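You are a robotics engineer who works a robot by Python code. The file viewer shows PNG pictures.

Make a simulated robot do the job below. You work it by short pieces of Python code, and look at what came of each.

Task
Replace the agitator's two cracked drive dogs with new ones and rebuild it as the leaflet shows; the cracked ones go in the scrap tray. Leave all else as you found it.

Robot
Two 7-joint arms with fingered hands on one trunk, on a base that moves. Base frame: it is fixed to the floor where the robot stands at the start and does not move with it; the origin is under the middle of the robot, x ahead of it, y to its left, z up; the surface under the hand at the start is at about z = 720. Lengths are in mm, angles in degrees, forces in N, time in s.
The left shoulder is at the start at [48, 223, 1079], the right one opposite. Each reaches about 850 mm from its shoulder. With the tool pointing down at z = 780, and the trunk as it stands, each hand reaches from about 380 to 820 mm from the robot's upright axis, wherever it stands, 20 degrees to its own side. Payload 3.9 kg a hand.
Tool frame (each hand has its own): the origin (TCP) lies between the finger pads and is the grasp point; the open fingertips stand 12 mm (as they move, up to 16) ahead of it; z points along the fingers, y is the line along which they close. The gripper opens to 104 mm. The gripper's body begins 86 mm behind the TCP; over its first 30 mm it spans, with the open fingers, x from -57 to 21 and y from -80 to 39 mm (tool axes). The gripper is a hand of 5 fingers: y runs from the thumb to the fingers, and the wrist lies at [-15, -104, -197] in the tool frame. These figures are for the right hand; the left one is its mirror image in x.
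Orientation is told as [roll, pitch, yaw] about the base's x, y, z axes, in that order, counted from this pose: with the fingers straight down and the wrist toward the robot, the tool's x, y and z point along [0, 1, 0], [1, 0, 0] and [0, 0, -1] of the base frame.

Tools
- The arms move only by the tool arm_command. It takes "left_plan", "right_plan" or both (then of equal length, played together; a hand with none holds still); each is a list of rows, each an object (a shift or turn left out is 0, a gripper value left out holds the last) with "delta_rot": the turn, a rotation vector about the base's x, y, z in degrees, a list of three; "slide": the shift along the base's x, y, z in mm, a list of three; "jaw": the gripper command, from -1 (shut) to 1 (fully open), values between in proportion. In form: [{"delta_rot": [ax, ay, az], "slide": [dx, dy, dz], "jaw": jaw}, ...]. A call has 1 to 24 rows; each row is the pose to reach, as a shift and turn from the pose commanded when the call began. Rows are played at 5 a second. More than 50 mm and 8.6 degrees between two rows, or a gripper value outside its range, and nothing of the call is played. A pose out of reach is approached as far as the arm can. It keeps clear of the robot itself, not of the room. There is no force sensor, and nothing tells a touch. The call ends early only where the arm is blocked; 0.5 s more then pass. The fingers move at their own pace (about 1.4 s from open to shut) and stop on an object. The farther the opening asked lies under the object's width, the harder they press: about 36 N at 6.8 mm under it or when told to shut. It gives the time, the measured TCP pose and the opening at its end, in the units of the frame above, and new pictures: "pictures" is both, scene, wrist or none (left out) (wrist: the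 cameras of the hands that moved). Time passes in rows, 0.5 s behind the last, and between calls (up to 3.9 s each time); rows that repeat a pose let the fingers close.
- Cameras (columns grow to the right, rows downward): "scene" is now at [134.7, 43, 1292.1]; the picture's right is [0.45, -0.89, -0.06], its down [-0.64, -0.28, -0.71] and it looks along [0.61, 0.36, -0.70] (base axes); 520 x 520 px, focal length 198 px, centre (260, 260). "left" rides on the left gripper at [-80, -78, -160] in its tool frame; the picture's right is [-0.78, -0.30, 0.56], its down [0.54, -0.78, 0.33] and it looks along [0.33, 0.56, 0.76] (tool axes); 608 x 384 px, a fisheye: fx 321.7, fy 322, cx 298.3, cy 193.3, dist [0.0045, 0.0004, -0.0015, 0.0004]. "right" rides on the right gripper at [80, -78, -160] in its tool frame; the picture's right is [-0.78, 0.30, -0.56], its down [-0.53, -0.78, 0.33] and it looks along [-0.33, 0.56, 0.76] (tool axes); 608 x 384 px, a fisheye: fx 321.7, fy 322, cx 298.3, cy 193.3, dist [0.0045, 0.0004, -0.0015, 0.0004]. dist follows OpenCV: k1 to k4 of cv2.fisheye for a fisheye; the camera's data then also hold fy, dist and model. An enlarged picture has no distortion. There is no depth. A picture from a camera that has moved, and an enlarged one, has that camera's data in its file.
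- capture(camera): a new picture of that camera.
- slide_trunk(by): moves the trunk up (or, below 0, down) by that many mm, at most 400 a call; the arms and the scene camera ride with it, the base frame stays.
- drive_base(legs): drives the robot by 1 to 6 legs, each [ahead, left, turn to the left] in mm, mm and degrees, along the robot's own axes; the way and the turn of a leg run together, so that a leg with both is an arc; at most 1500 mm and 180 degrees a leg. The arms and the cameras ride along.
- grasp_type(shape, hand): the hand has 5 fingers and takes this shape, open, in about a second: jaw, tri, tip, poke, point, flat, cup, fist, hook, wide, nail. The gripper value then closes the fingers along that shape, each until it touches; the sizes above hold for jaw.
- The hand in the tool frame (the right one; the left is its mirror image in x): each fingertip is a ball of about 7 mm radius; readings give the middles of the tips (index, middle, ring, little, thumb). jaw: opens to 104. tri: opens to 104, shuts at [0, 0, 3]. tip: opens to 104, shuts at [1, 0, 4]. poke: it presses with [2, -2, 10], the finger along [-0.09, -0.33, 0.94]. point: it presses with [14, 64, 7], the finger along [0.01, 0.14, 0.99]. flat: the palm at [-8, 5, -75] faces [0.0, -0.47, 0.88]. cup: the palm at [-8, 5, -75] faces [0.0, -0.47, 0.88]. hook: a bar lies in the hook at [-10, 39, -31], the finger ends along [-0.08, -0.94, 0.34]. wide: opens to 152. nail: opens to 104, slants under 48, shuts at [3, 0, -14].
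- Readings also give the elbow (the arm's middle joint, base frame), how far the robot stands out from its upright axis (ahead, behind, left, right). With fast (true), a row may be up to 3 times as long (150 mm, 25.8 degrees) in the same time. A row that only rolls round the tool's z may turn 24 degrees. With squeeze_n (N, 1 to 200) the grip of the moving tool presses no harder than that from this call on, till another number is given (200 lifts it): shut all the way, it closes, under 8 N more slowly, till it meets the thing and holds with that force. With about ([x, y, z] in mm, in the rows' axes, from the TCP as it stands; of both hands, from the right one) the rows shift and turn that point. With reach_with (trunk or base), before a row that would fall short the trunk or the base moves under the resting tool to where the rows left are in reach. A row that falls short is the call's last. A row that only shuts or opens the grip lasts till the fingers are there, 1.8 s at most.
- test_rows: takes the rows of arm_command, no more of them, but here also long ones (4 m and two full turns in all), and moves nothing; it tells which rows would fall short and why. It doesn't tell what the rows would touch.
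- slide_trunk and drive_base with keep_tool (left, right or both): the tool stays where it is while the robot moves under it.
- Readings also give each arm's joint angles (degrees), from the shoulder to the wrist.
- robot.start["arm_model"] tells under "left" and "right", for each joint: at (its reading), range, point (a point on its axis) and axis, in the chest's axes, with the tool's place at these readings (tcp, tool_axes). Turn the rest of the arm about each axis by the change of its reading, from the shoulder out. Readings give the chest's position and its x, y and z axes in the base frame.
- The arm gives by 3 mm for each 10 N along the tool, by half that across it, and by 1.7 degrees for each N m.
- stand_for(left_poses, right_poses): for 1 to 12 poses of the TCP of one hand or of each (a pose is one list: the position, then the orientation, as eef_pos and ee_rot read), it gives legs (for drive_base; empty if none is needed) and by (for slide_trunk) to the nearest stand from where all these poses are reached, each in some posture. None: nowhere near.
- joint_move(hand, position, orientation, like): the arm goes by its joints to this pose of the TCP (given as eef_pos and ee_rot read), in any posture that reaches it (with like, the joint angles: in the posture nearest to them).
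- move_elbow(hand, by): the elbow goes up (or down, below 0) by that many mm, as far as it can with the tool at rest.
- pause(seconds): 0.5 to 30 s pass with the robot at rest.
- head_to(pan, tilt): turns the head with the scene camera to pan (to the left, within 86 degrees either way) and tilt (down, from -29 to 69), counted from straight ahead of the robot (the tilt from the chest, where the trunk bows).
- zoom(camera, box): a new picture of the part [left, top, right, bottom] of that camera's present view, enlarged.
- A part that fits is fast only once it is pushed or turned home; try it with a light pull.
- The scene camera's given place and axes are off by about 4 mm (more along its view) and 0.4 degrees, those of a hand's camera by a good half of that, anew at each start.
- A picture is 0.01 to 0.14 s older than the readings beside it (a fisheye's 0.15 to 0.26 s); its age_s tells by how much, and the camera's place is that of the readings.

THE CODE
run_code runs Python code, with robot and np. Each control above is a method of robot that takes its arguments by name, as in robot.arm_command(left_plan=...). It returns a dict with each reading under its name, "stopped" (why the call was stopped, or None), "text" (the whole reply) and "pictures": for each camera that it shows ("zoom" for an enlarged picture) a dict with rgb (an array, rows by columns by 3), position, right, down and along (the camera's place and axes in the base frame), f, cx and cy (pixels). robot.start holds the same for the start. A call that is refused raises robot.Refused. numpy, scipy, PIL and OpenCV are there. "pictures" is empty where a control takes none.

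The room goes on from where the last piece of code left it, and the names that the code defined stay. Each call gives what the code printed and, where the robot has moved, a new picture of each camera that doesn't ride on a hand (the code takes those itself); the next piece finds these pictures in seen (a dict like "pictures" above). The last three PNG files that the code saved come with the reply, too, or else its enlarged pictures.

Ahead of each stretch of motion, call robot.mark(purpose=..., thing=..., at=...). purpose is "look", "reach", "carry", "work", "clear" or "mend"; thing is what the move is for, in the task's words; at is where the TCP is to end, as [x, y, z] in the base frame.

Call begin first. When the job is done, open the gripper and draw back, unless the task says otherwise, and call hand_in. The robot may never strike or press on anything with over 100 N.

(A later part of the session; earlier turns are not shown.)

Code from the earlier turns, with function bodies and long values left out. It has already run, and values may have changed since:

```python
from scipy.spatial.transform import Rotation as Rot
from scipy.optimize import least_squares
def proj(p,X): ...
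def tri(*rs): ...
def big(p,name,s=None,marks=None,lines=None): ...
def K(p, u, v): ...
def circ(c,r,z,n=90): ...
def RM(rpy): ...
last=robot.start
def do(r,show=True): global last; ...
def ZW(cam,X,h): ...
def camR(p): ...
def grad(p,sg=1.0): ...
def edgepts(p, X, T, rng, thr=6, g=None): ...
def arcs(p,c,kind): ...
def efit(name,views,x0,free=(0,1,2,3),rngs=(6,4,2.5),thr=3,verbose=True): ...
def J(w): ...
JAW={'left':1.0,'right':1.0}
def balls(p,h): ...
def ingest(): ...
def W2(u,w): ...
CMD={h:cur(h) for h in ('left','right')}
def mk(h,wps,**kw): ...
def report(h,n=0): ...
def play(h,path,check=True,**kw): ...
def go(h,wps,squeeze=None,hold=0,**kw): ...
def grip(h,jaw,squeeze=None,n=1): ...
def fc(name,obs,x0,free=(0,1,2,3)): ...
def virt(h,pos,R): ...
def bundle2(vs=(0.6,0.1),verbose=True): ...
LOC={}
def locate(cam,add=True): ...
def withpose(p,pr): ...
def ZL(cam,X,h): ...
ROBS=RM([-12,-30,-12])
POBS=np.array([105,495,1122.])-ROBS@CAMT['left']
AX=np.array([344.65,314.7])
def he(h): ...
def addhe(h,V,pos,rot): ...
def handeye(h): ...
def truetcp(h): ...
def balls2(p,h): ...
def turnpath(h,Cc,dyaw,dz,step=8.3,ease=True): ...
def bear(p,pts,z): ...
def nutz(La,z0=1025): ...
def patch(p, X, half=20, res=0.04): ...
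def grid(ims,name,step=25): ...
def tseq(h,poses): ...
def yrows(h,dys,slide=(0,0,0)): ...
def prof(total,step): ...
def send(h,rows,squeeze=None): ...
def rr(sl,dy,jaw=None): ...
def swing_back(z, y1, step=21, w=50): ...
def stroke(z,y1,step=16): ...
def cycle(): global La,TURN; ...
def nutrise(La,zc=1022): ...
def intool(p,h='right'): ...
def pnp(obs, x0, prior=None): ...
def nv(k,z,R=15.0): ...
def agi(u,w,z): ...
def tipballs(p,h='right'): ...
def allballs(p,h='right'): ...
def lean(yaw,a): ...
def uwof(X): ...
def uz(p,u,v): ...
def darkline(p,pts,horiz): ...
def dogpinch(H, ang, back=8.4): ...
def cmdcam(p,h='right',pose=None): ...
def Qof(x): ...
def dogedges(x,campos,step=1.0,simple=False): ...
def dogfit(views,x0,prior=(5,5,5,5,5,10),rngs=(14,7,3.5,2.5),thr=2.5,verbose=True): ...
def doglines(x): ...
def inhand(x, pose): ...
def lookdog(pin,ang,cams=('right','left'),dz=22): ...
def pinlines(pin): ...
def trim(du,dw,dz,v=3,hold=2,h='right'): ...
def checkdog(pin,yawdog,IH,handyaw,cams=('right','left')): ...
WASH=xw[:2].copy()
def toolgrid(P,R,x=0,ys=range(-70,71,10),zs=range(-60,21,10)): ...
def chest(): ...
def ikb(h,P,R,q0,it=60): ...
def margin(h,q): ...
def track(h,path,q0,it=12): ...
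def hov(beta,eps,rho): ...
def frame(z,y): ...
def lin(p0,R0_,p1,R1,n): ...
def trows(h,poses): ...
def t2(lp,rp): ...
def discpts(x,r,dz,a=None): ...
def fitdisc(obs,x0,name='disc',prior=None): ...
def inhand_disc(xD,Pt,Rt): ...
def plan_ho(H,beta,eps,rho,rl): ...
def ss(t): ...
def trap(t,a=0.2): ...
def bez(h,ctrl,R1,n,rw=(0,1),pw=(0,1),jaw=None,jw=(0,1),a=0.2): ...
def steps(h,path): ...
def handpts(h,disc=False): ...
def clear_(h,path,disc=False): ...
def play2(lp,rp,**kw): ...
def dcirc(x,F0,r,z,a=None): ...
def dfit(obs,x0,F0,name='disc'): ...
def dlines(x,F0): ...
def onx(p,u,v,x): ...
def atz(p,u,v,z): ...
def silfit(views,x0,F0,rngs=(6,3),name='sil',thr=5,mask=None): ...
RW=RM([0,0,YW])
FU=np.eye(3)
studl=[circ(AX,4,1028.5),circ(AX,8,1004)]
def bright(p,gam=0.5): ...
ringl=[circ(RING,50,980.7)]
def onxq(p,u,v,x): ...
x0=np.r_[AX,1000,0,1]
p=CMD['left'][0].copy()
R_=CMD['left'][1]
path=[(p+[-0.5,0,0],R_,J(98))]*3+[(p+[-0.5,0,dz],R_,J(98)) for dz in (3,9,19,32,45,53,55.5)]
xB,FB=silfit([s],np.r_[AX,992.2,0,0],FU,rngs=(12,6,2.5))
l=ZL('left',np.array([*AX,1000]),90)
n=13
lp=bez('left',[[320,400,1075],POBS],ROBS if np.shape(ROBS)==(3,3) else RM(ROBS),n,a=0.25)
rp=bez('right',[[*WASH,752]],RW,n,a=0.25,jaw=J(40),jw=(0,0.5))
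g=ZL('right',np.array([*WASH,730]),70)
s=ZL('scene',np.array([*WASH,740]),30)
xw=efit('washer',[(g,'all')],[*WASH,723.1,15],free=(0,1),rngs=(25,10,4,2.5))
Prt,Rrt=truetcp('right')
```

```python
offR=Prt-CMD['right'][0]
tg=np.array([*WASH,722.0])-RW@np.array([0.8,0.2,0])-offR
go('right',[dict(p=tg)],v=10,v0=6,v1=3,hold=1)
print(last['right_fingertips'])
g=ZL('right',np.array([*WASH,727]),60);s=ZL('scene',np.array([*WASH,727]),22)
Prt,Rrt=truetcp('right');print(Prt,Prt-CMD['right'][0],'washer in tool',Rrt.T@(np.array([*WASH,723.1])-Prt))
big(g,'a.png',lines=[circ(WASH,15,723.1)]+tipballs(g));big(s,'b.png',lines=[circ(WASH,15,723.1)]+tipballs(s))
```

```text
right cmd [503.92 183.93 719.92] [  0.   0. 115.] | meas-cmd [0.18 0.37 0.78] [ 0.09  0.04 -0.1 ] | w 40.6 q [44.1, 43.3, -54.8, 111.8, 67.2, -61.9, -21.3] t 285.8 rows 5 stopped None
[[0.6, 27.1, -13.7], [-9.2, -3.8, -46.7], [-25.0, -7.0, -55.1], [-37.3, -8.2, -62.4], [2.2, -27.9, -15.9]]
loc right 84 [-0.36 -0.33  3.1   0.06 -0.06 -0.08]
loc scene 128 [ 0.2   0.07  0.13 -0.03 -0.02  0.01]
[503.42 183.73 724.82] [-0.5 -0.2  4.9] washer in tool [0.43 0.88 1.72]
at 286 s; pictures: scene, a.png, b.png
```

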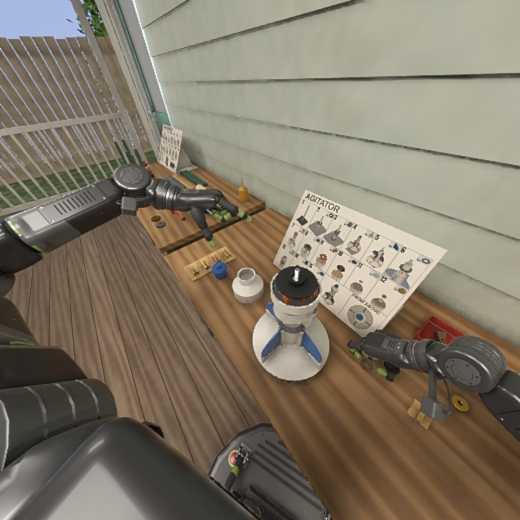

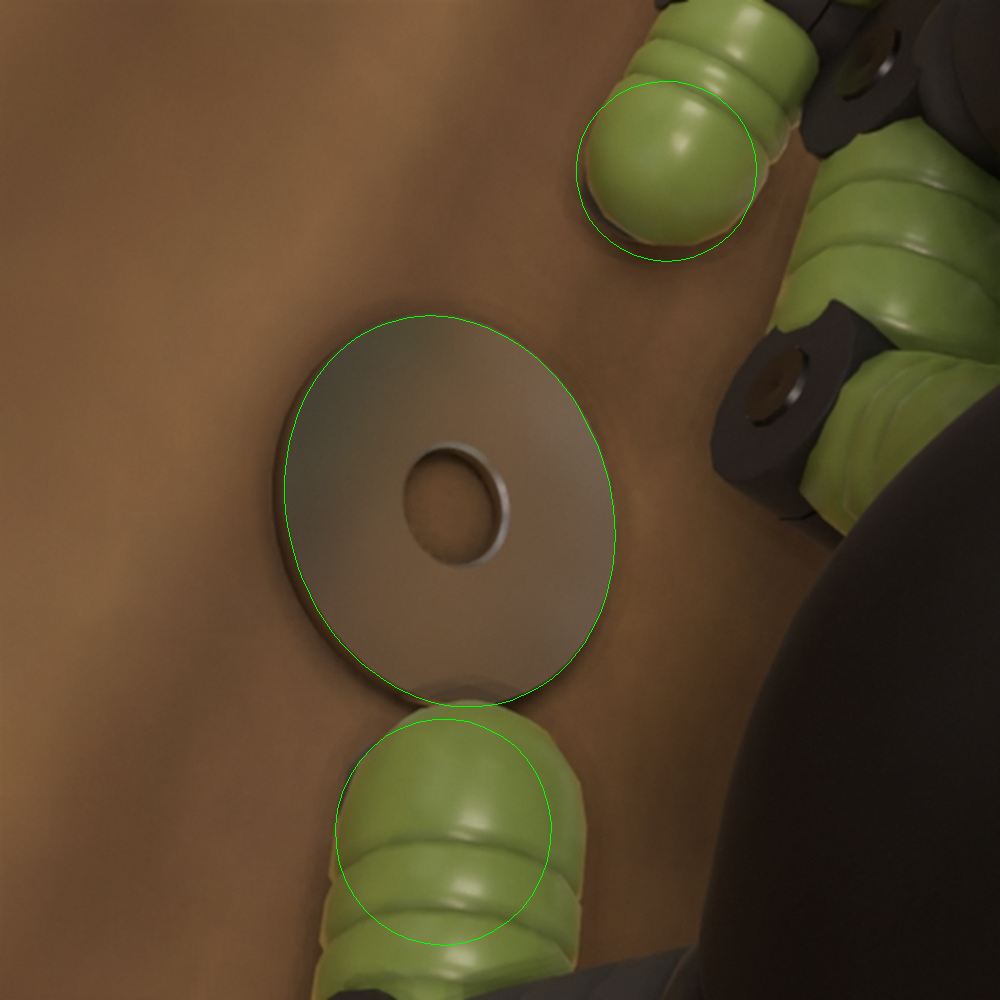

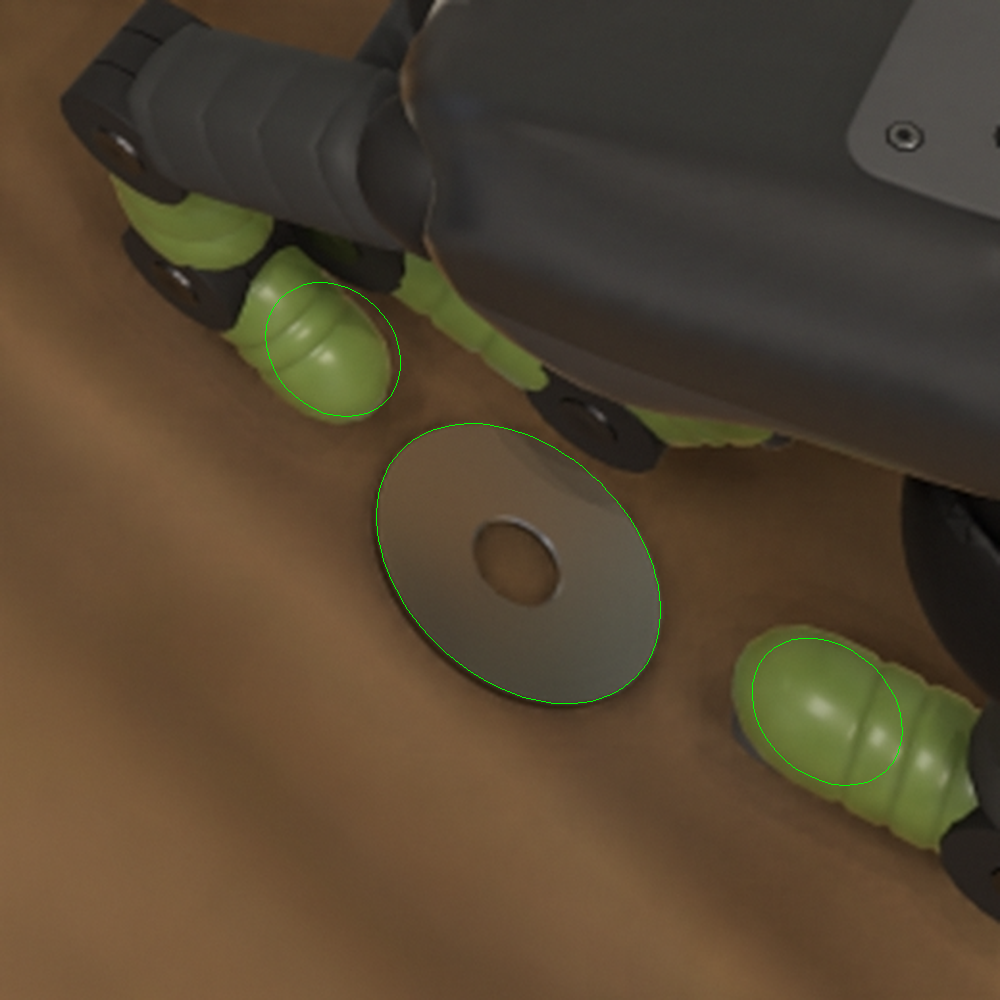

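```python
LOC.pop(('right',last['clock']),None)
Prt,Rrt=truetcp('right');print(Prt,Prt-CMD['right'][0])
g=cmdcam(ZW('right',np.array([*WASH,727]),60))
xw=efit('washer cmd frame',[(g,'all')],[*WASH,720,15],free=(0,1,2),rngs=(25,10,4,2.5))
gl=ZL('right',np.array([*WASH,727]),60)
s=ZL('scene',np.array([*WASH,727]),22)
print('index',tri(K(gl,672,163),K(s,327,358)),'thumb',tri(K(gl,462,828),K(s,812,705)))
big(gl,'a.png',lines=[circ(WASH,15,723.1)]+tipballs(gl));big(s,'b.png',lines=[circ(WASH,15,723.1)]+tipballs(s))
```

```text
loc right 84 [-0.36 -0.33  3.11  0.06 -0.06 -0.08]
[503.42 183.72 724.83] [-0.5  -0.21  4.9 ]
washer cmd frame [503.06 184.64 718.19  15.  ] n [115] med px 0.21
index (array([490.54, 207.67, 739.45]), [0.7218518400993392, 0.7218518400991596]) thumb (array([513.75, 158.94, 739.26]), [0.7357693726199912, 0.7357693726198816])
at 286 s; pictures: a.png, b.png
```

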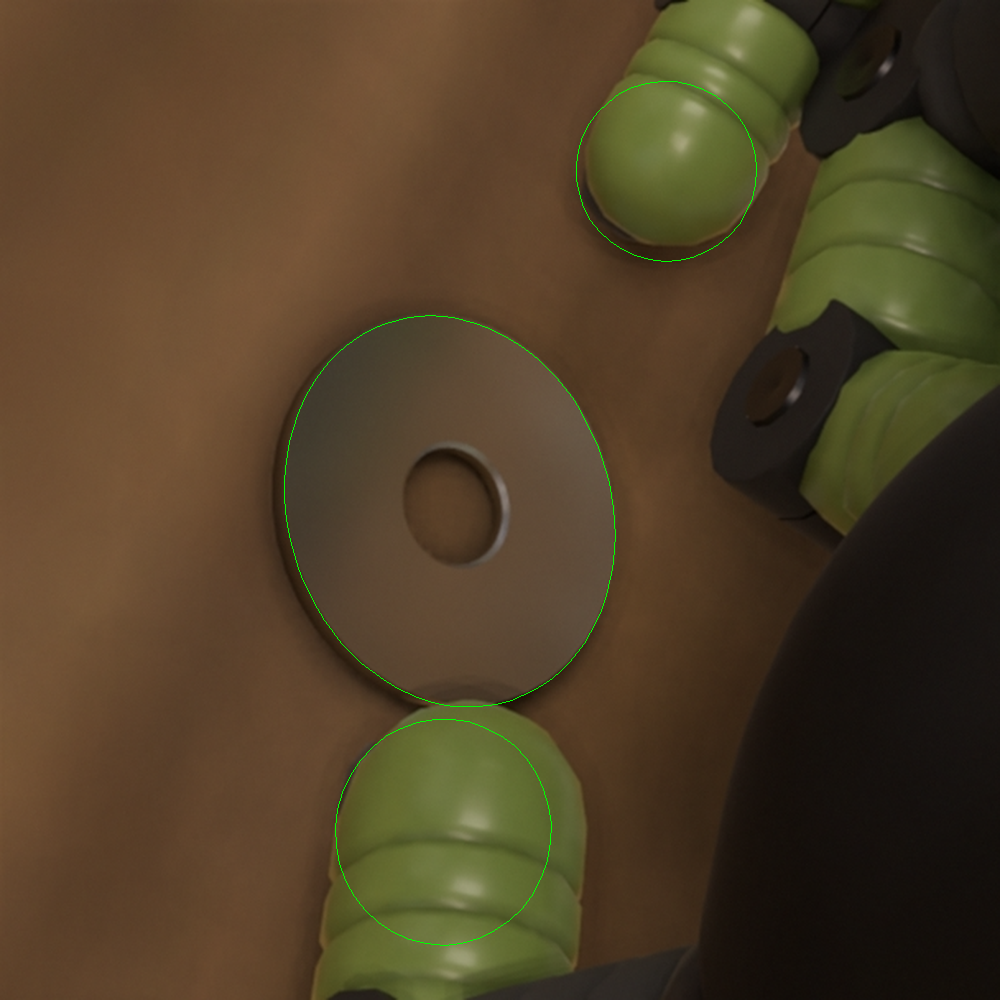

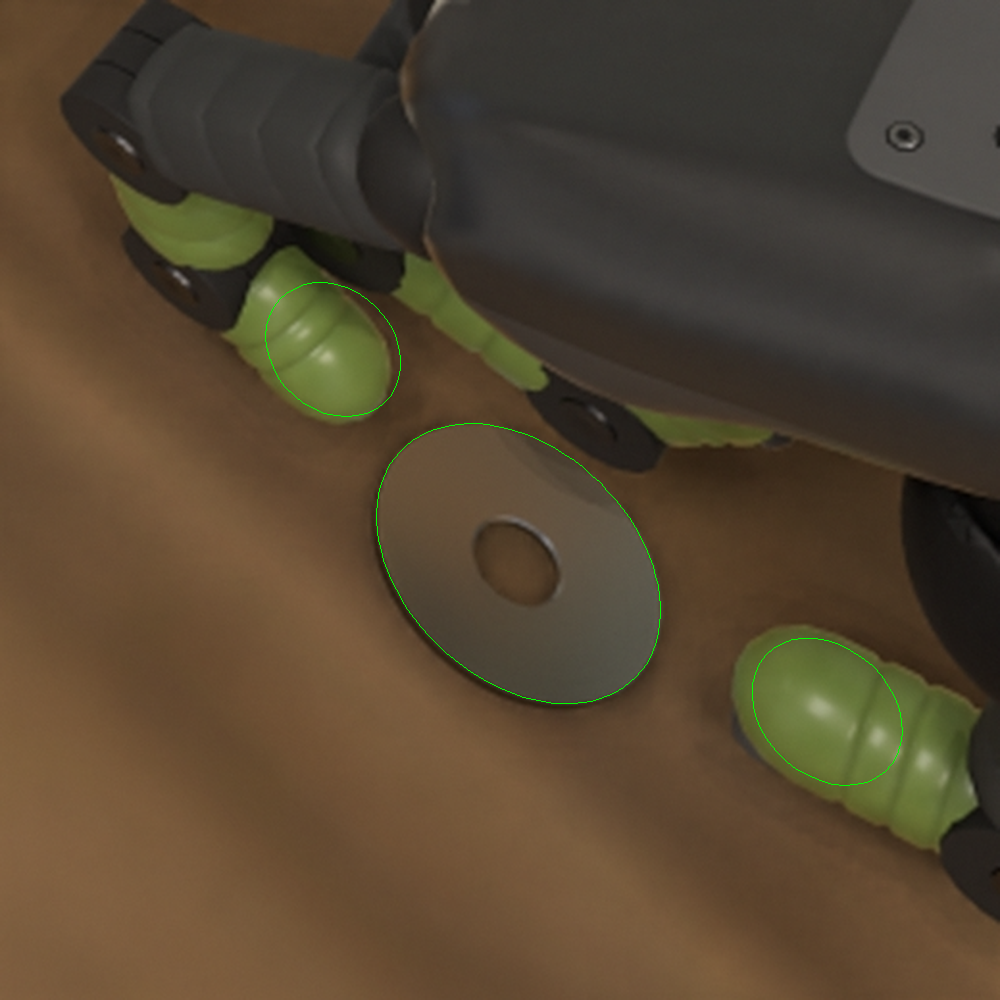

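```python
go('right',[dict(p=CMD['right'][0]+RW@np.array([-0.4,0.5,9.5]))],v=3.5,v0=3.5,v1=2,acc=3,hold=2)
print(last['right_fingertips'])
Prt,Rrt=truetcp('right');print(Prt,Prt-CMD['right'][0],'washer in tool',Rrt.T@(np.array([*WASH,723.1])-Prt))
gl=ZL('right',np.array([*WASH,725]),60);s=ZL('scene',np.array([*WASH,725]),22)
big(gl,'a.png',lines=[circ(WASH,15,723.1)]+tipballs(gl));big(s,'b.png',lines=[circ(WASH,15,723.1)]+tipballs(s))
```

```text
right cmd [504.07 184.55 710.42] [  0.   0. 115.] | meas-cmd [-2.47 -0.55  2.38] [ 0.36 -0.05 -0.1 ] | w 40.6 q [43.2, 43.0, -55.2, 111.1, 66.5, -60.8, -22.0] t 286.8 rows 5 stopped None
[[2.2, 26.9, -13.5], [-9.2, -3.8, -46.7], [-25.0, -7.0, -55.1], [-37.3, -8.2, -62.4], [2.2, -27.9, -15.9]]
loc right 105 [-0.34 -0.26 -0.14  0.   -0.06 -0.12]
[502.39 183.94 713.17] [-1.68 -0.61  2.75] washer in tool [-0.45  0.3  -9.92]
loc scene 128 [ 0.35  0.04  0.09 -0.04 -0.03  0.01]
at 287 s; pictures: scene, a.png, b.png
```

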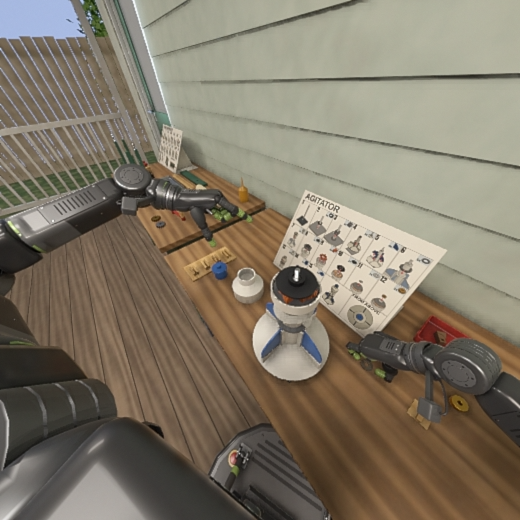

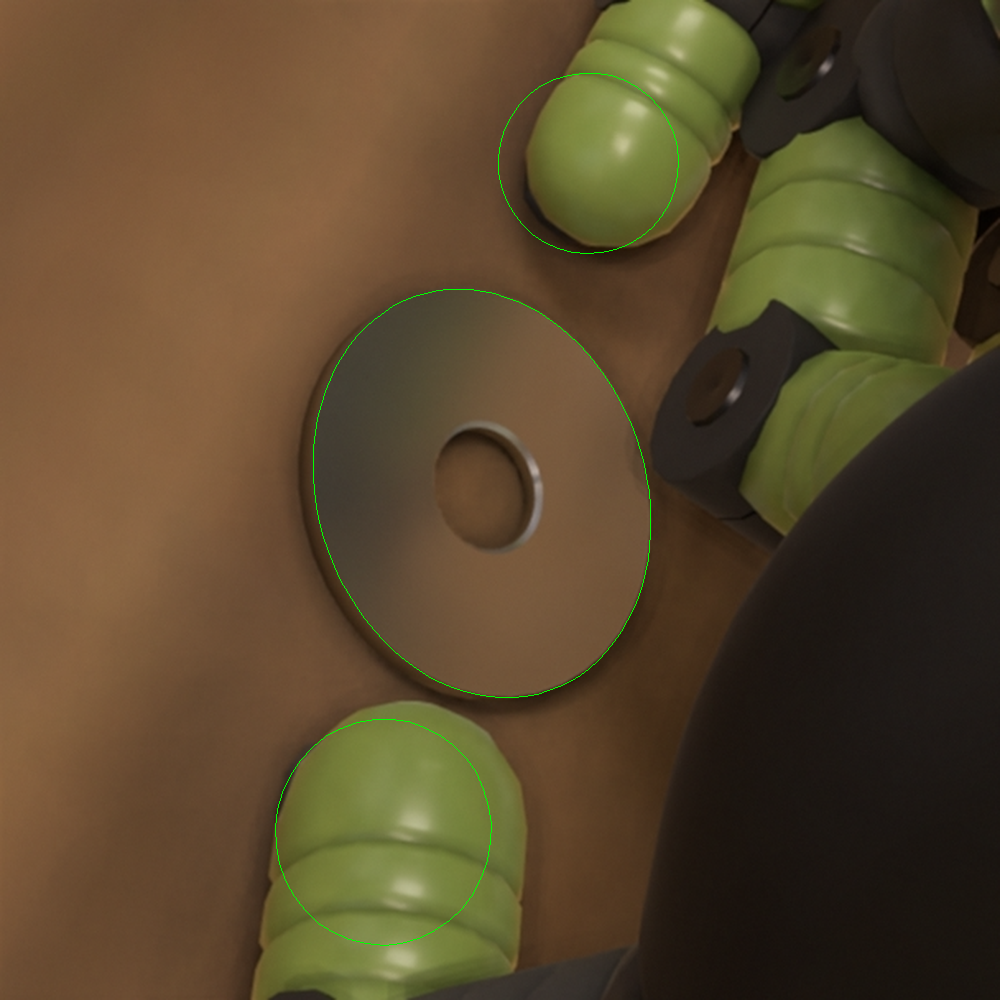

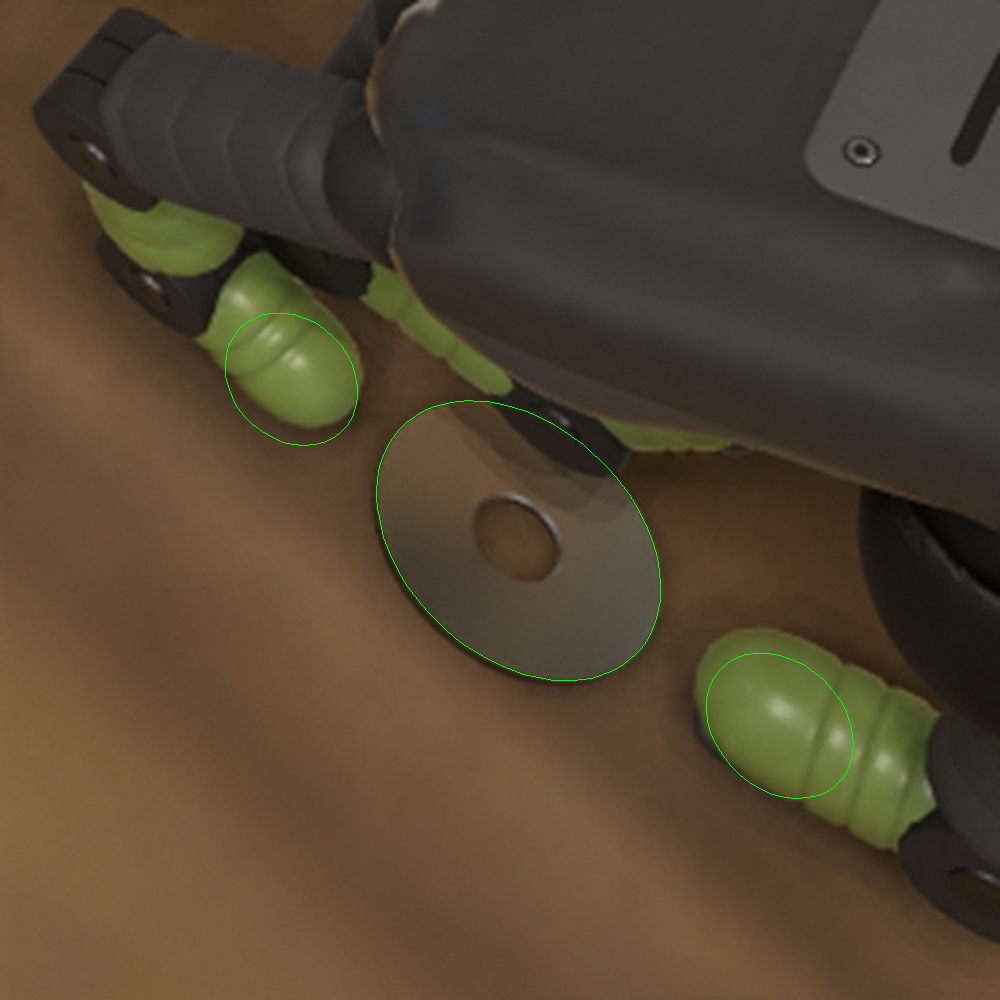

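```python
p=CMD['right'][0]+RW@np.array([-0.9,0,1.5])
play('right',[(p,RW,JAW['right']),(p,RW,JAW['right']),(p,RW,-1),(p,RW,-1),(p,RW,-1)],squeeze_n=5)
print(last['right_fingertips'])
gl=ZL('right',np.array([*WASH,725]),60);s=ZL('scene',np.array([*WASH,725]),22)
Prt,Rrt=truetcp('right');print(Prt,Prt-CMD['right'][0])
big(gl,'a.png',lines=[circ(WASH,15,723.1)]);big(s,'b.png',lines=[circ(WASH,15,723.1)])
```

```text
right cmd [504.89 184.93 708.92] [  0.   0. 115.] | meas-cmd [-3.09  1.77  3.58] [ 0.49 -0.1  -0.1 ] | w 23.7 q [43.4, 42.9, -55.1, 110.9, 66.7, -60.8, -22.2] t 288.5 rows 5 stopped None
[[3.4, 17.8, -13.2], [-9.2, -3.8, -46.7], [-25.0, -7.0, -55.1], [-37.3, -8.2, -62.4], [1.7, -22.4, -13.5]]
loc right 110 [ 0.4  -0.76 -0.71 -0.11 -0.11 -0.09]
loc scene 128 [ 0.25  0.02  0.02 -0.03 -0.02  0.  ]
[503.49 184.38 713.33] [-1.4  -0.55  4.41]
at 288 s; pictures: scene, a.png, b.png
```

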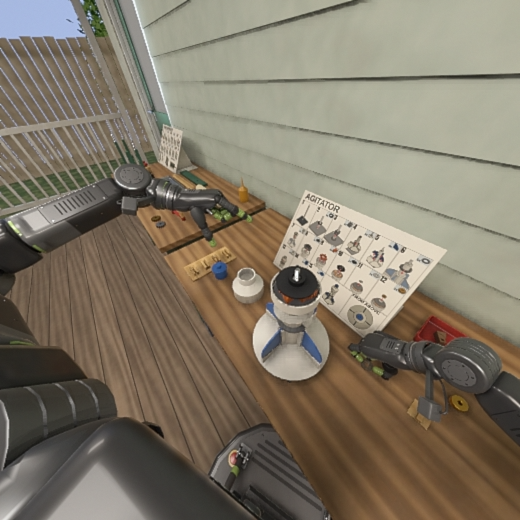

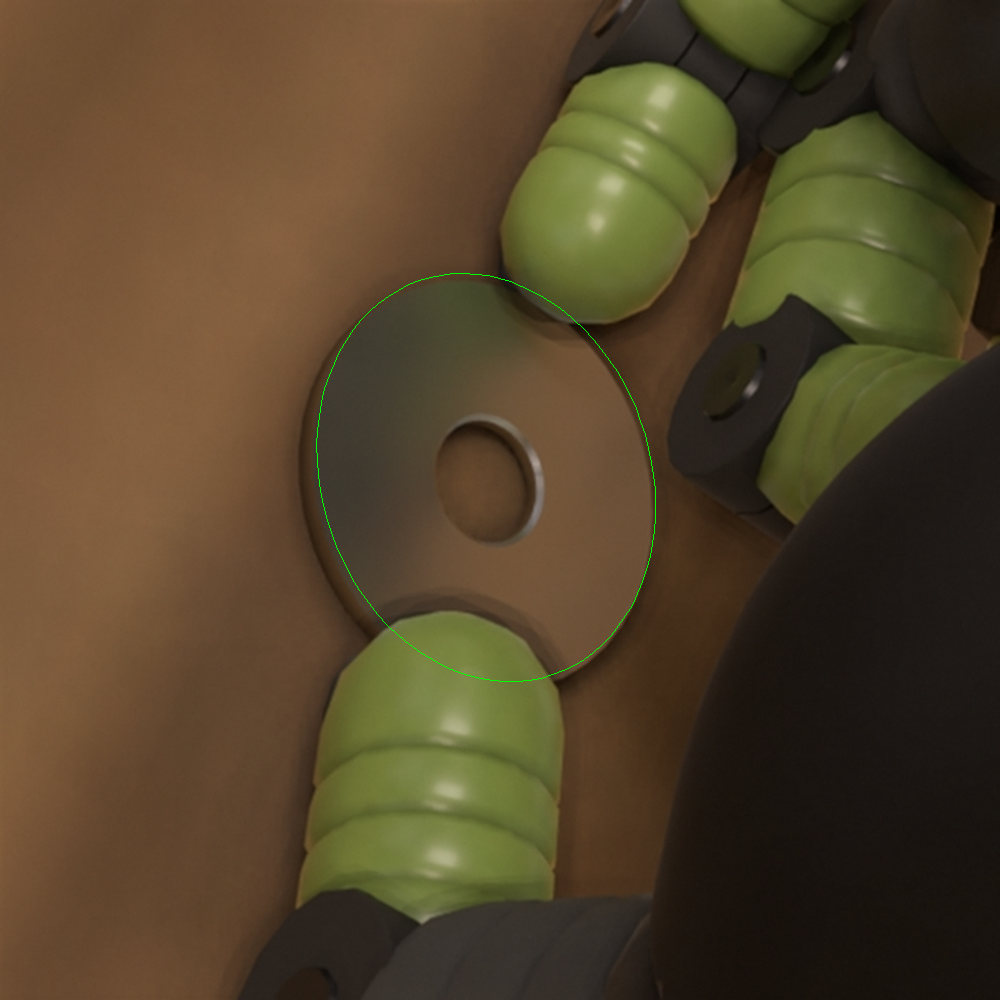

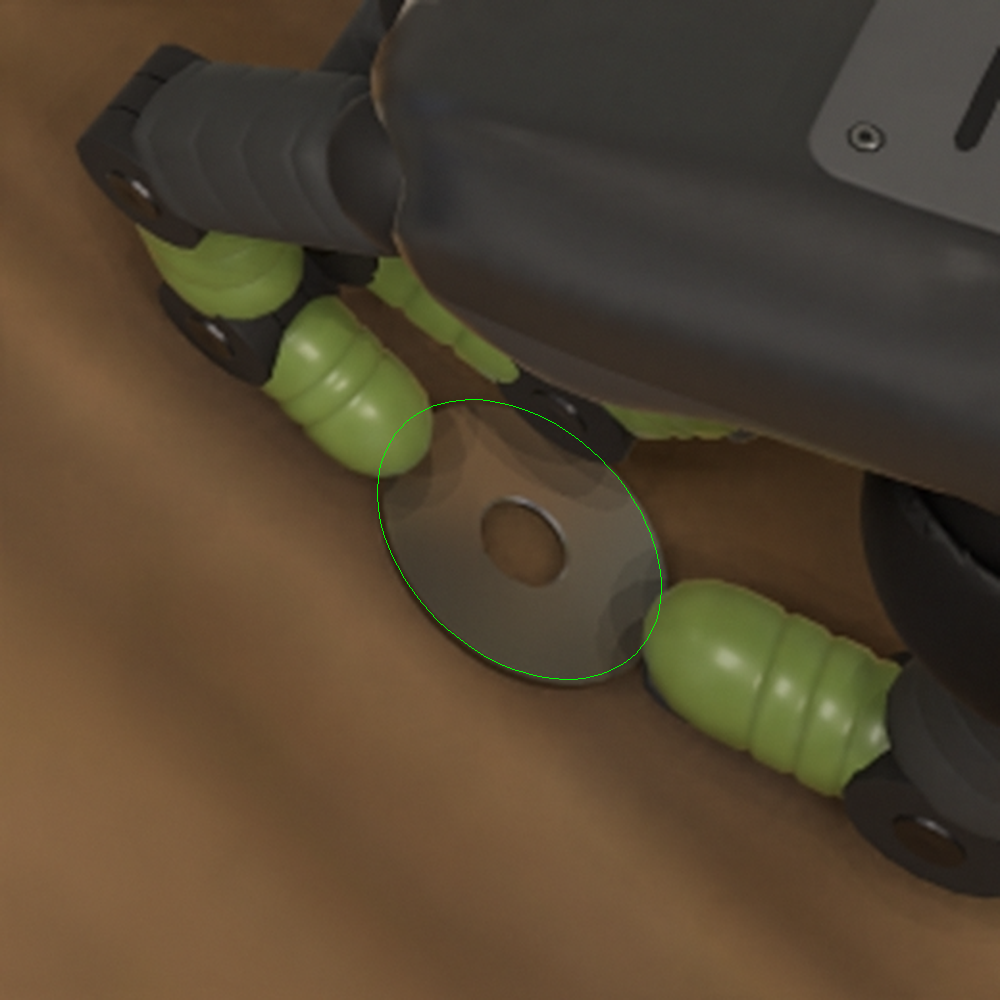

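```python
robot.mark(purpose='carry',thing='washer onto the stud',at=[float(AX[0]),float(AX[1]),1002.0])
p=CMD['right'][0].copy()
play('right',[(p+[0,0,dz],RW,-1) for dz in (8,16,24,32,32,32)])
print(last['right_fingertips'])
Prt,Rrt=truetcp('right');print(Prt,Prt-CMD['right'][0])
gl=ZL('right',Prt+[0,0,10],60);s=ZL('scene',Prt+[0,0,10],22)
big(gl,'a.png');big(s,'b.png')
```

```text
right cmd [504.89 184.93 740.92] [  0.   0. 115.] | meas-cmd [-1.89 -0.33  1.28] [ 0.13 -0.05 -0.  ] | w 23.3 q [45.9, 43.6, -53.9, 113.6, 68.4, -64.3, -19.6] t 289.9 rows 6 stopped None
[[2.0, 18.5, -12.5], [-9.5, -2.4, -56.6], [-25.6, -6.1, -62.4], [-37.0, -5.6, -69.4], [0.6, -21.2, -14.3]]
loc right 107 [-0.4   0.85  0.42  0.04 -0.03  0.03]
[503.26 183.99 741.52] [-1.62 -0.94  0.59]
loc scene 128 [ 0.11  0.11  0.14 -0.04 -0.01  0.01]
at 290 s; pictures: scene, a.png, b.png
```

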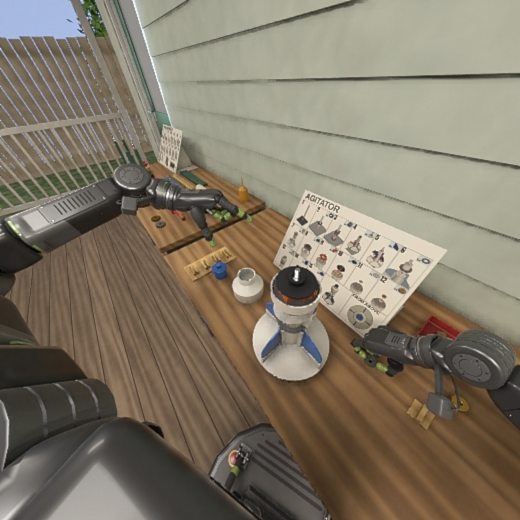

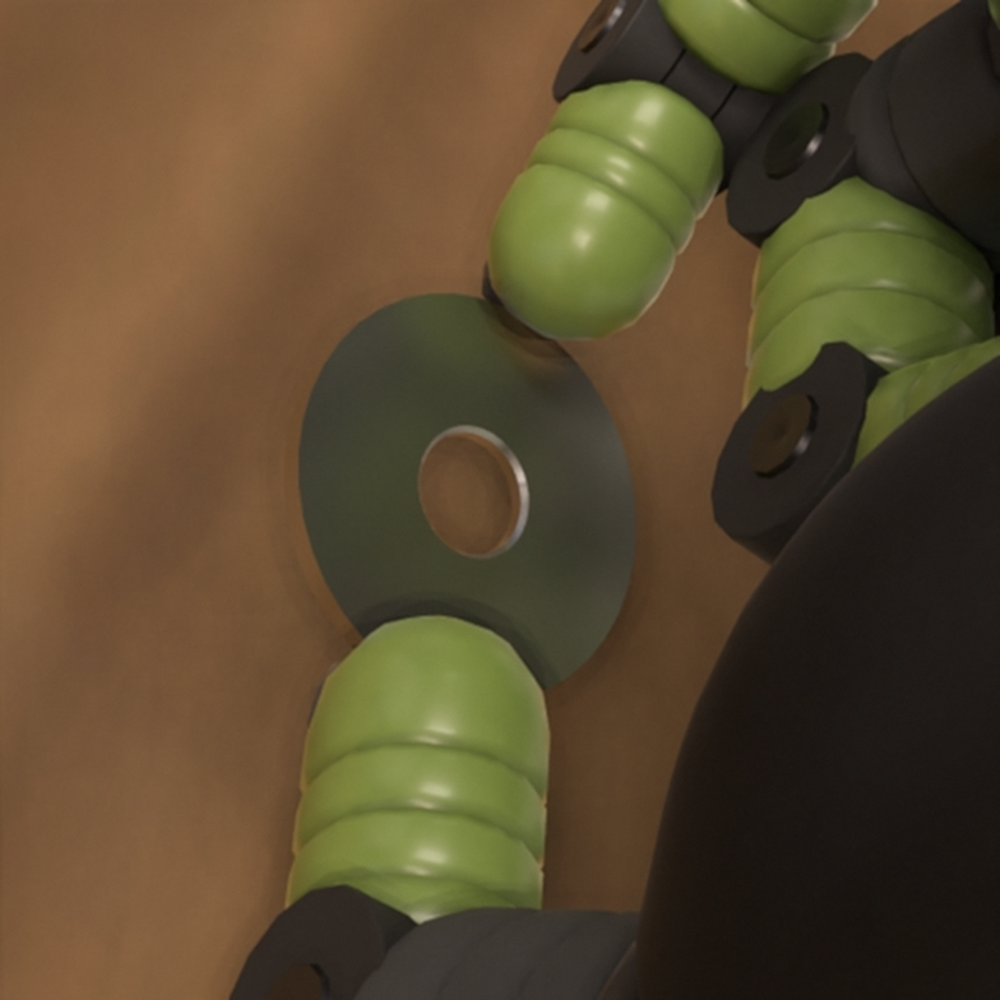

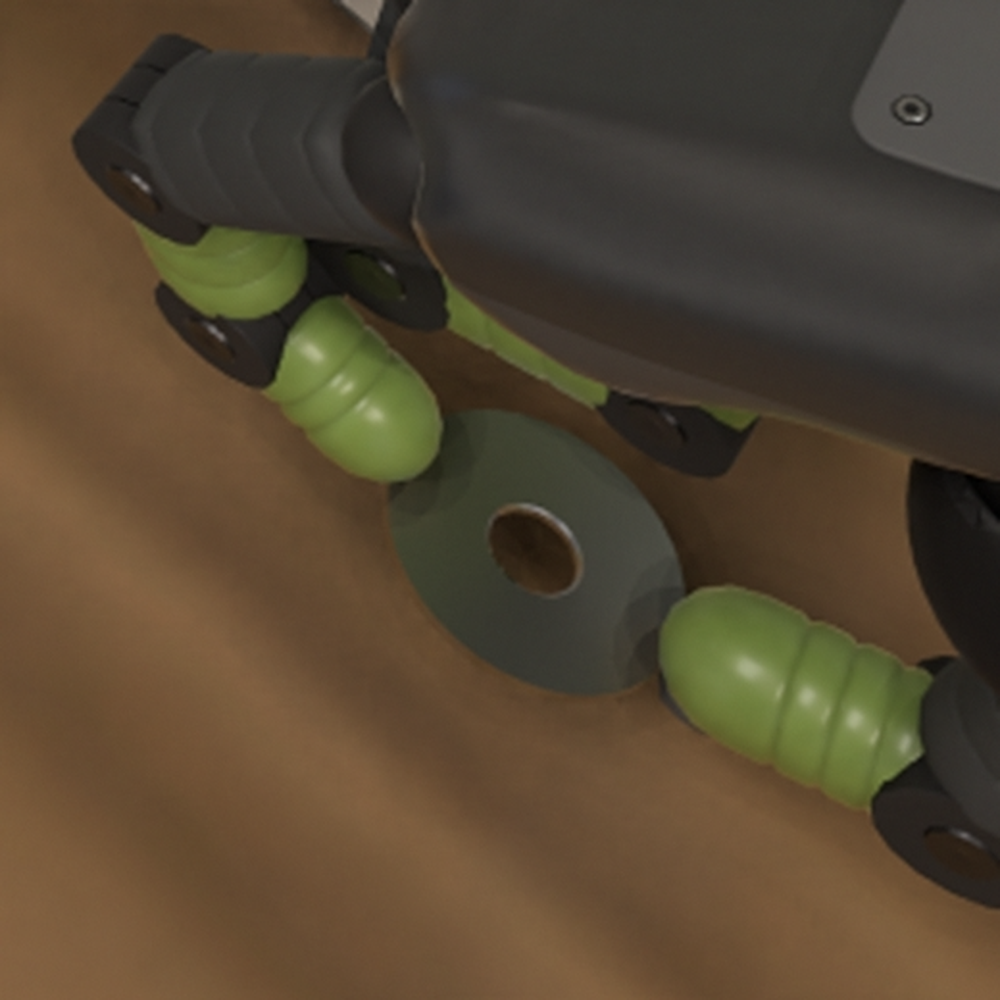

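```python
def ringfit(views,x0,circs,rngs=(6,3),name='ring',thr=4,prior=None):
    """x: centre + tilt; circs: list of (r,z,arc kind per view or None)"""
    x=np.array(x0,float);G=[grad(p) for p in views];FU=np.eye(3)
    for rng in rngs:
        D=[]
        for p,gr in zip(views,G):
            for r,z,kind in circs:
                a=arcs(p,x,kind);X=dcirc(x,FU,r,z,a);T=dcirc(x,FU,r,z,a+1e-3)-X;T/=np.linalg.norm(T,axis=1)[:,None]
                i,e,n=edgepts(p,X,T,rng,thr,gr)
                if len(i): D.append((p,r,z,a[i],e[i],n[i]))
        def res(y): return np.concatenate([((proj(p,dcirc(y,FU,r,z,aa))-e)*n).sum(1) for p,r,z,aa,e,n in D]+([] if prior is None else [(y-x0)/np.array(prior)*0.3]))
        s_=least_squares(res,x,loss='cauchy',f_scale=0.7);x=s_.x
    print(name,x,'n',[len(d[3]) for d in D],'med',np.median(np.abs(s_.fun)).round(2));return x
obs=[(gl,15,0,[(440,293),(350,330),(299,465),(325,585),(590,390),(636,530),(600,650)]),(s,15,0,[(490,409),(600,450),(678,560),(388,510),(440,625),(585,694)])]
xW,FW=dfit(obs,[*(Prt+[0,0,9.5]),0,0],FU,'washer')
xW=ringfit([gl,s],xW,[(15,0,'all')],rngs=(4,2.5))
FW=Rot.from_rotvec([xW[3],xW[4],0],degrees=True).as_matrix()
cW=Rrt.T@(xW[:3]-Prt);nW=Rrt.T@FW[:,2];print('top centre in tool',cW,'normal',nW)
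wl=lambda x:[dcirc(x,FU,15,0),dcirc(x,FU,4.7,0)]
big(gl,'a.png',lines=wl(xW));big(s,'b.png',lines=wl(xW))
```

```text
washer [502.26 183.2  751.11  -1.7   -0.19] axis [-0.    0.03  1.  ] res 4.5 1.9
ring [502.12 183.   751.51  -1.43   0.54] n [93, 84] med 0.49
top centre in tool [ 1.45 -0.41 -9.99] normal [-0.02  0.02 -1.  ]
at 290 s; pictures: a.png, b.png
```

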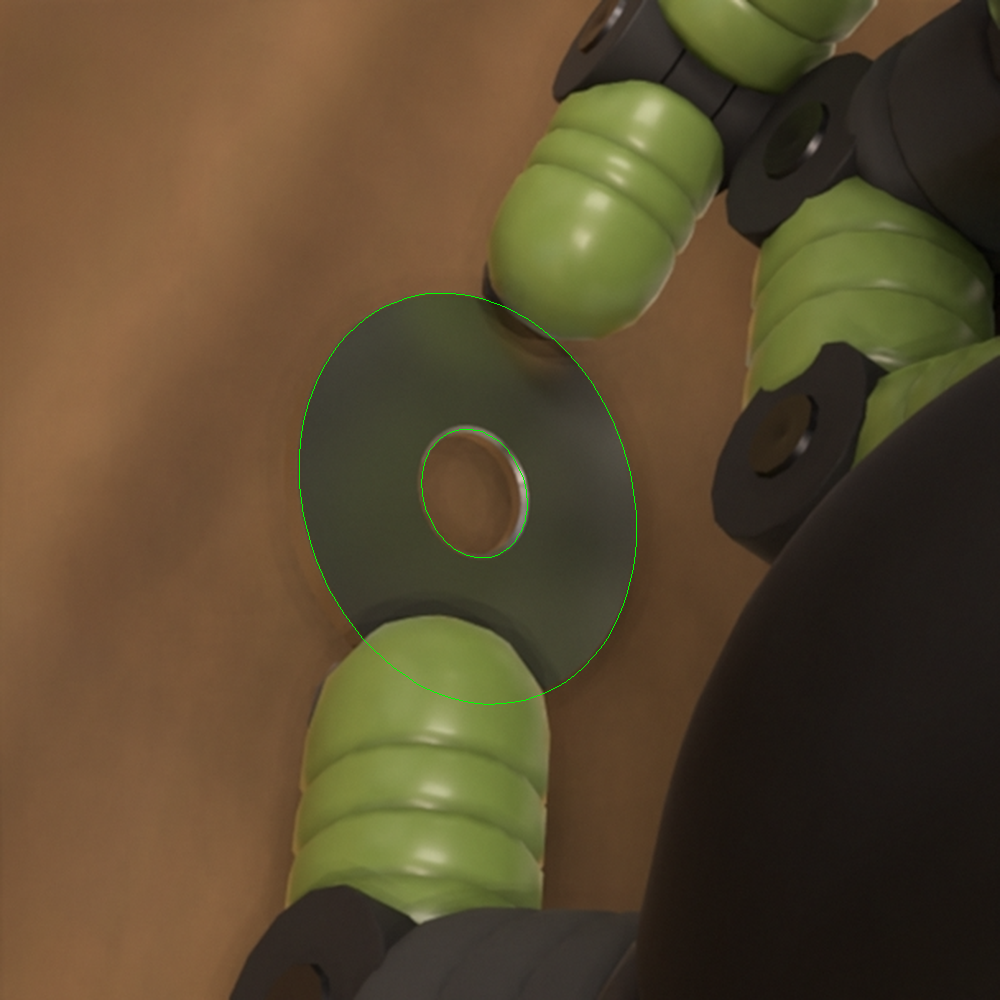

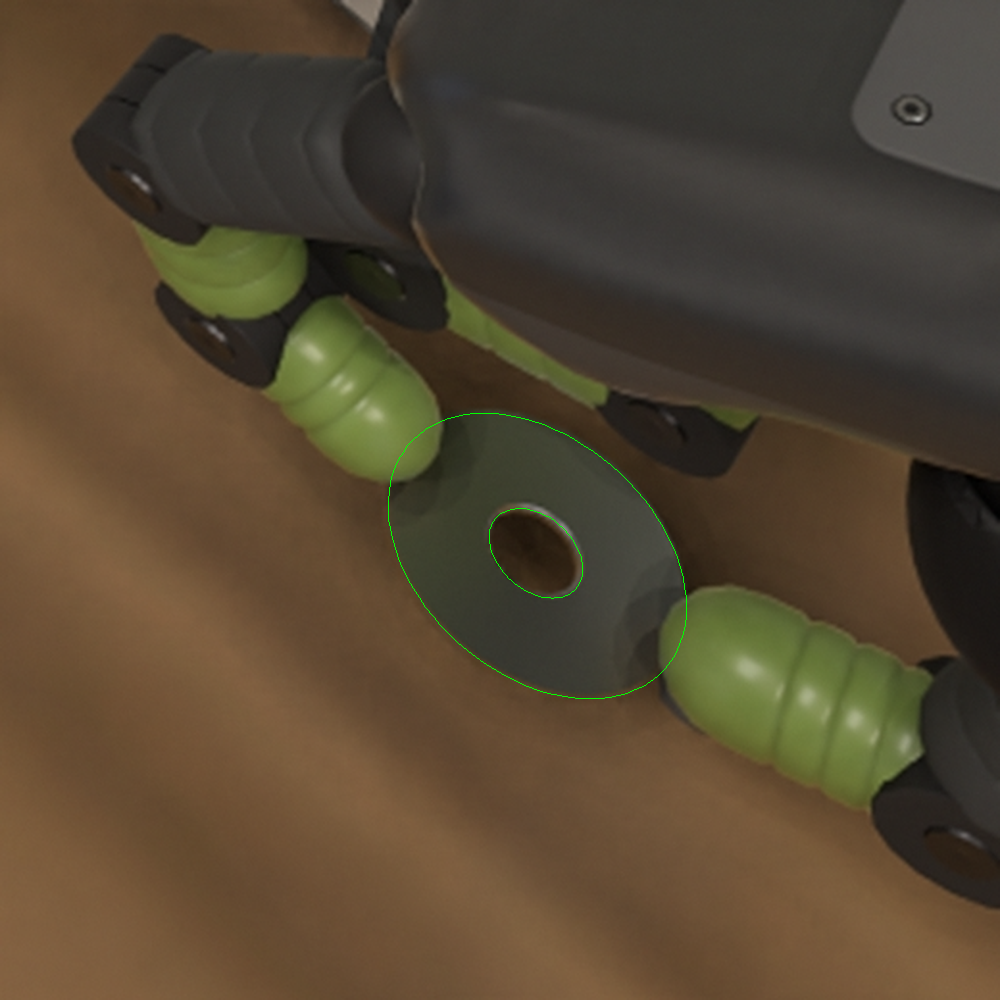

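```python
RW2=RM([0,0,80])
tg=np.array([*AX,1038.0])-RW2@cW+[0.8,0,-1.0]
go('right',[dict(p=[495,200,1000],R=RM([0,0,100]),b=120),dict(p=[tg[0]+25,tg[1]-20,1072],R=RW2,b=40),dict(p=[tg[0],tg[1],1058],b=14,v=18),dict(p=tg,v=10)],v=36,v1=3,hold=2)
print(last['right_fingertips'])
def lookwasher(z):
    Prt,Rrt=truetcp('right');x0=np.r_[Prt+Rrt@cW,0,0];print('pred',x0[:3],Prt-CMD['right'][0])
    V=[ZL('right',x0[:3],60),ZL('left',x0[:3],51)]
    x=ringfit(V,x0,[(15,0,'far'),(15,-2,'near')],rngs=(10,5,2.5),prior=(2,2,2,2,2));print('off',x[:2]-AX,'z',x[2])
    for p,n in zip(V,'ab'): big(p,n+'.png',lines=wl(x)+[circ(AX,2.9,1029.6),circ(AX,4,1028.4),circ(AX,16,1008.2)])
    return x,V
xW,V=lookwasher(1038)
```

```text
right cmd [ 346.95  314.85 1027.01] [ 0.  0. 80.] | meas-cmd [ 0.95 -0.35 -0.71] [-0.12 -0.08  0.4 ] | w 23.3 q [104.5, 8.9, -70.1, 111.7, 71.2, -90.4, 62.4] t 293.8 rows 19 stopped None
[[2.0, 18.5, -12.5], [-9.5, -2.4, -56.6], [-25.4, -4.6, -63.9], [-37.0, -5.6, -69.4], [0.6, -21.2, -14.3]]
loc right 36 [ 0.04 -1.76 -0.01  0.04  0.05 -0.03]
pred [ 344.86  313.13 1036.84] [-0.58 -1.57 -0.15]
loc left 103 [ 2.19 -2.04  0.89  0.05  0.08  0.08]
ring [ 345.27  313.63 1036.12   -0.89    2.53] n [45, 35, 38, 41] med 0.24
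off [ 0.62 -1.07] z 1036.1232035558132
at 294 s; pictures: scene, a.png, b.png
```

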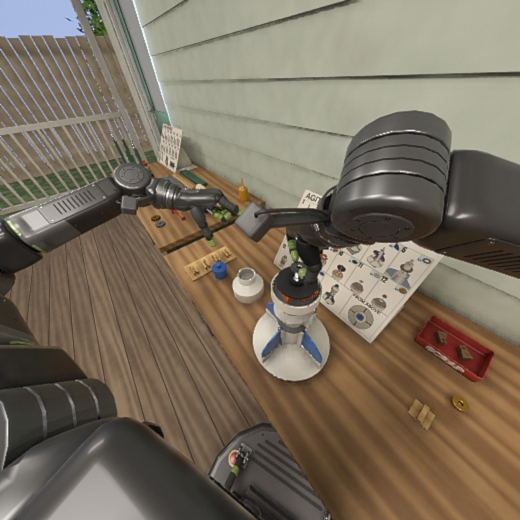

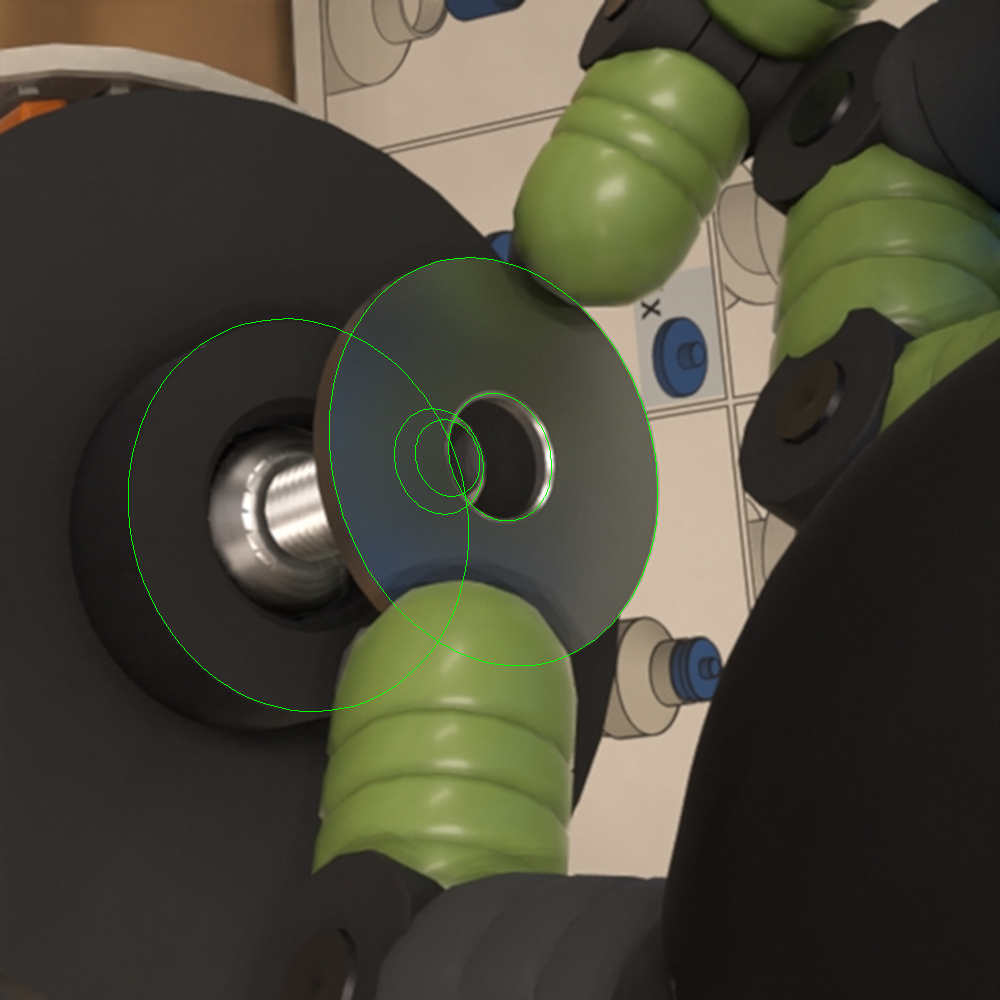

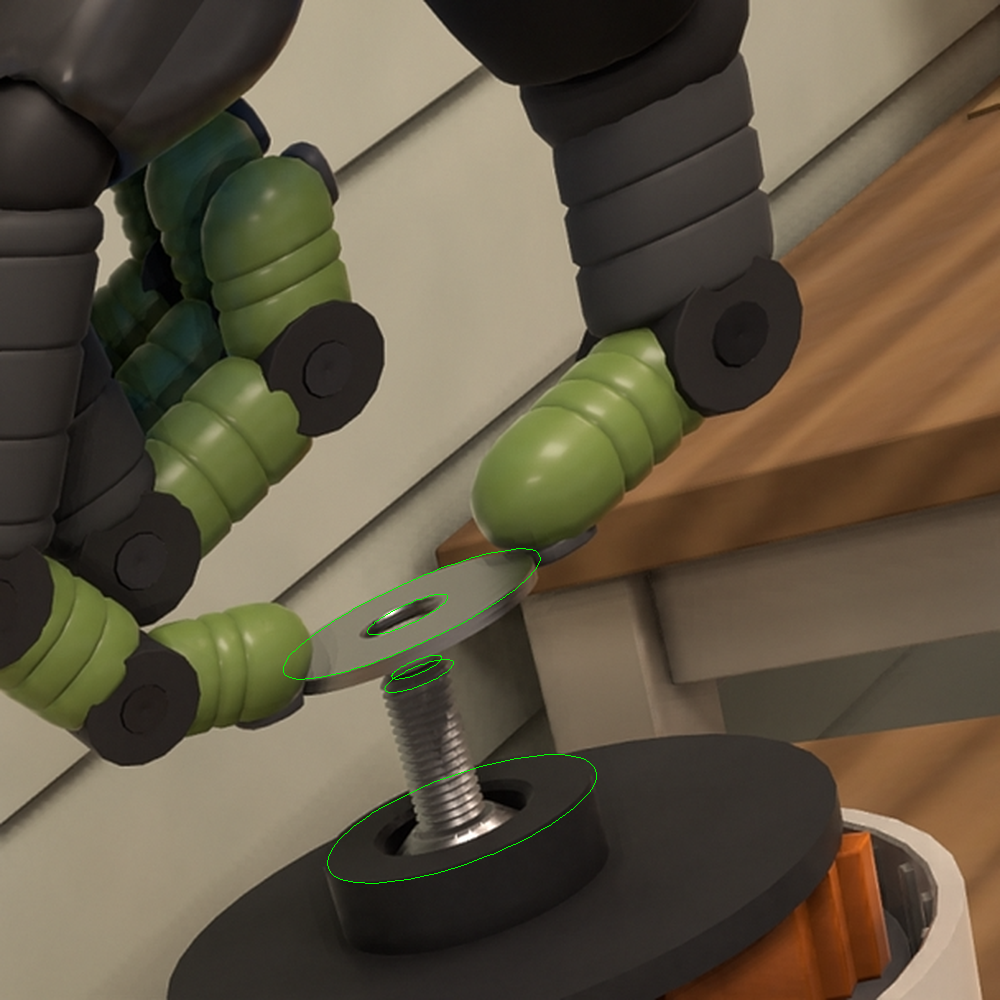

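```python
p=CMD['right'][0]+[-0.6,1.1,0]
go('right',[dict(p=p+[0,0,-1.5],b=1),dict(p=p+[0,0,-5.5])],v=2.5,v0=2.5,v1=2,acc=3,hold=2)
xW,V=lookwasher(1031)
```

```text
right cmd [ 346.35  315.95 1021.51] [ 0.  0. 80.] | meas-cmd [-0.75 -1.05 -0.11] [-0.02 -0.1   0.4 ] | w 23.6 q [104.0, 8.7, -70.6, 111.9, 70.5, -90.1, 62.8] t 294.9 rows 5 stopped None
loc right 37 [-1.51 -0.58  0.86  0.08 -0.01  0.01]
pred [ 343.7   314.66 1031.46] [-1.14 -1.12 -0.04]
loc left 103 [ 2.28 -2.06  1.06  0.01  0.07  0.06]
ring [ 343.88  315.02 1031.15   -1.81   -0.6 ] n [44, 32, 39, 42] med 0.26
off [-0.77  0.32] z 1031.1454230987551
at 295 s; pictures: scene, a.png, b.png
```

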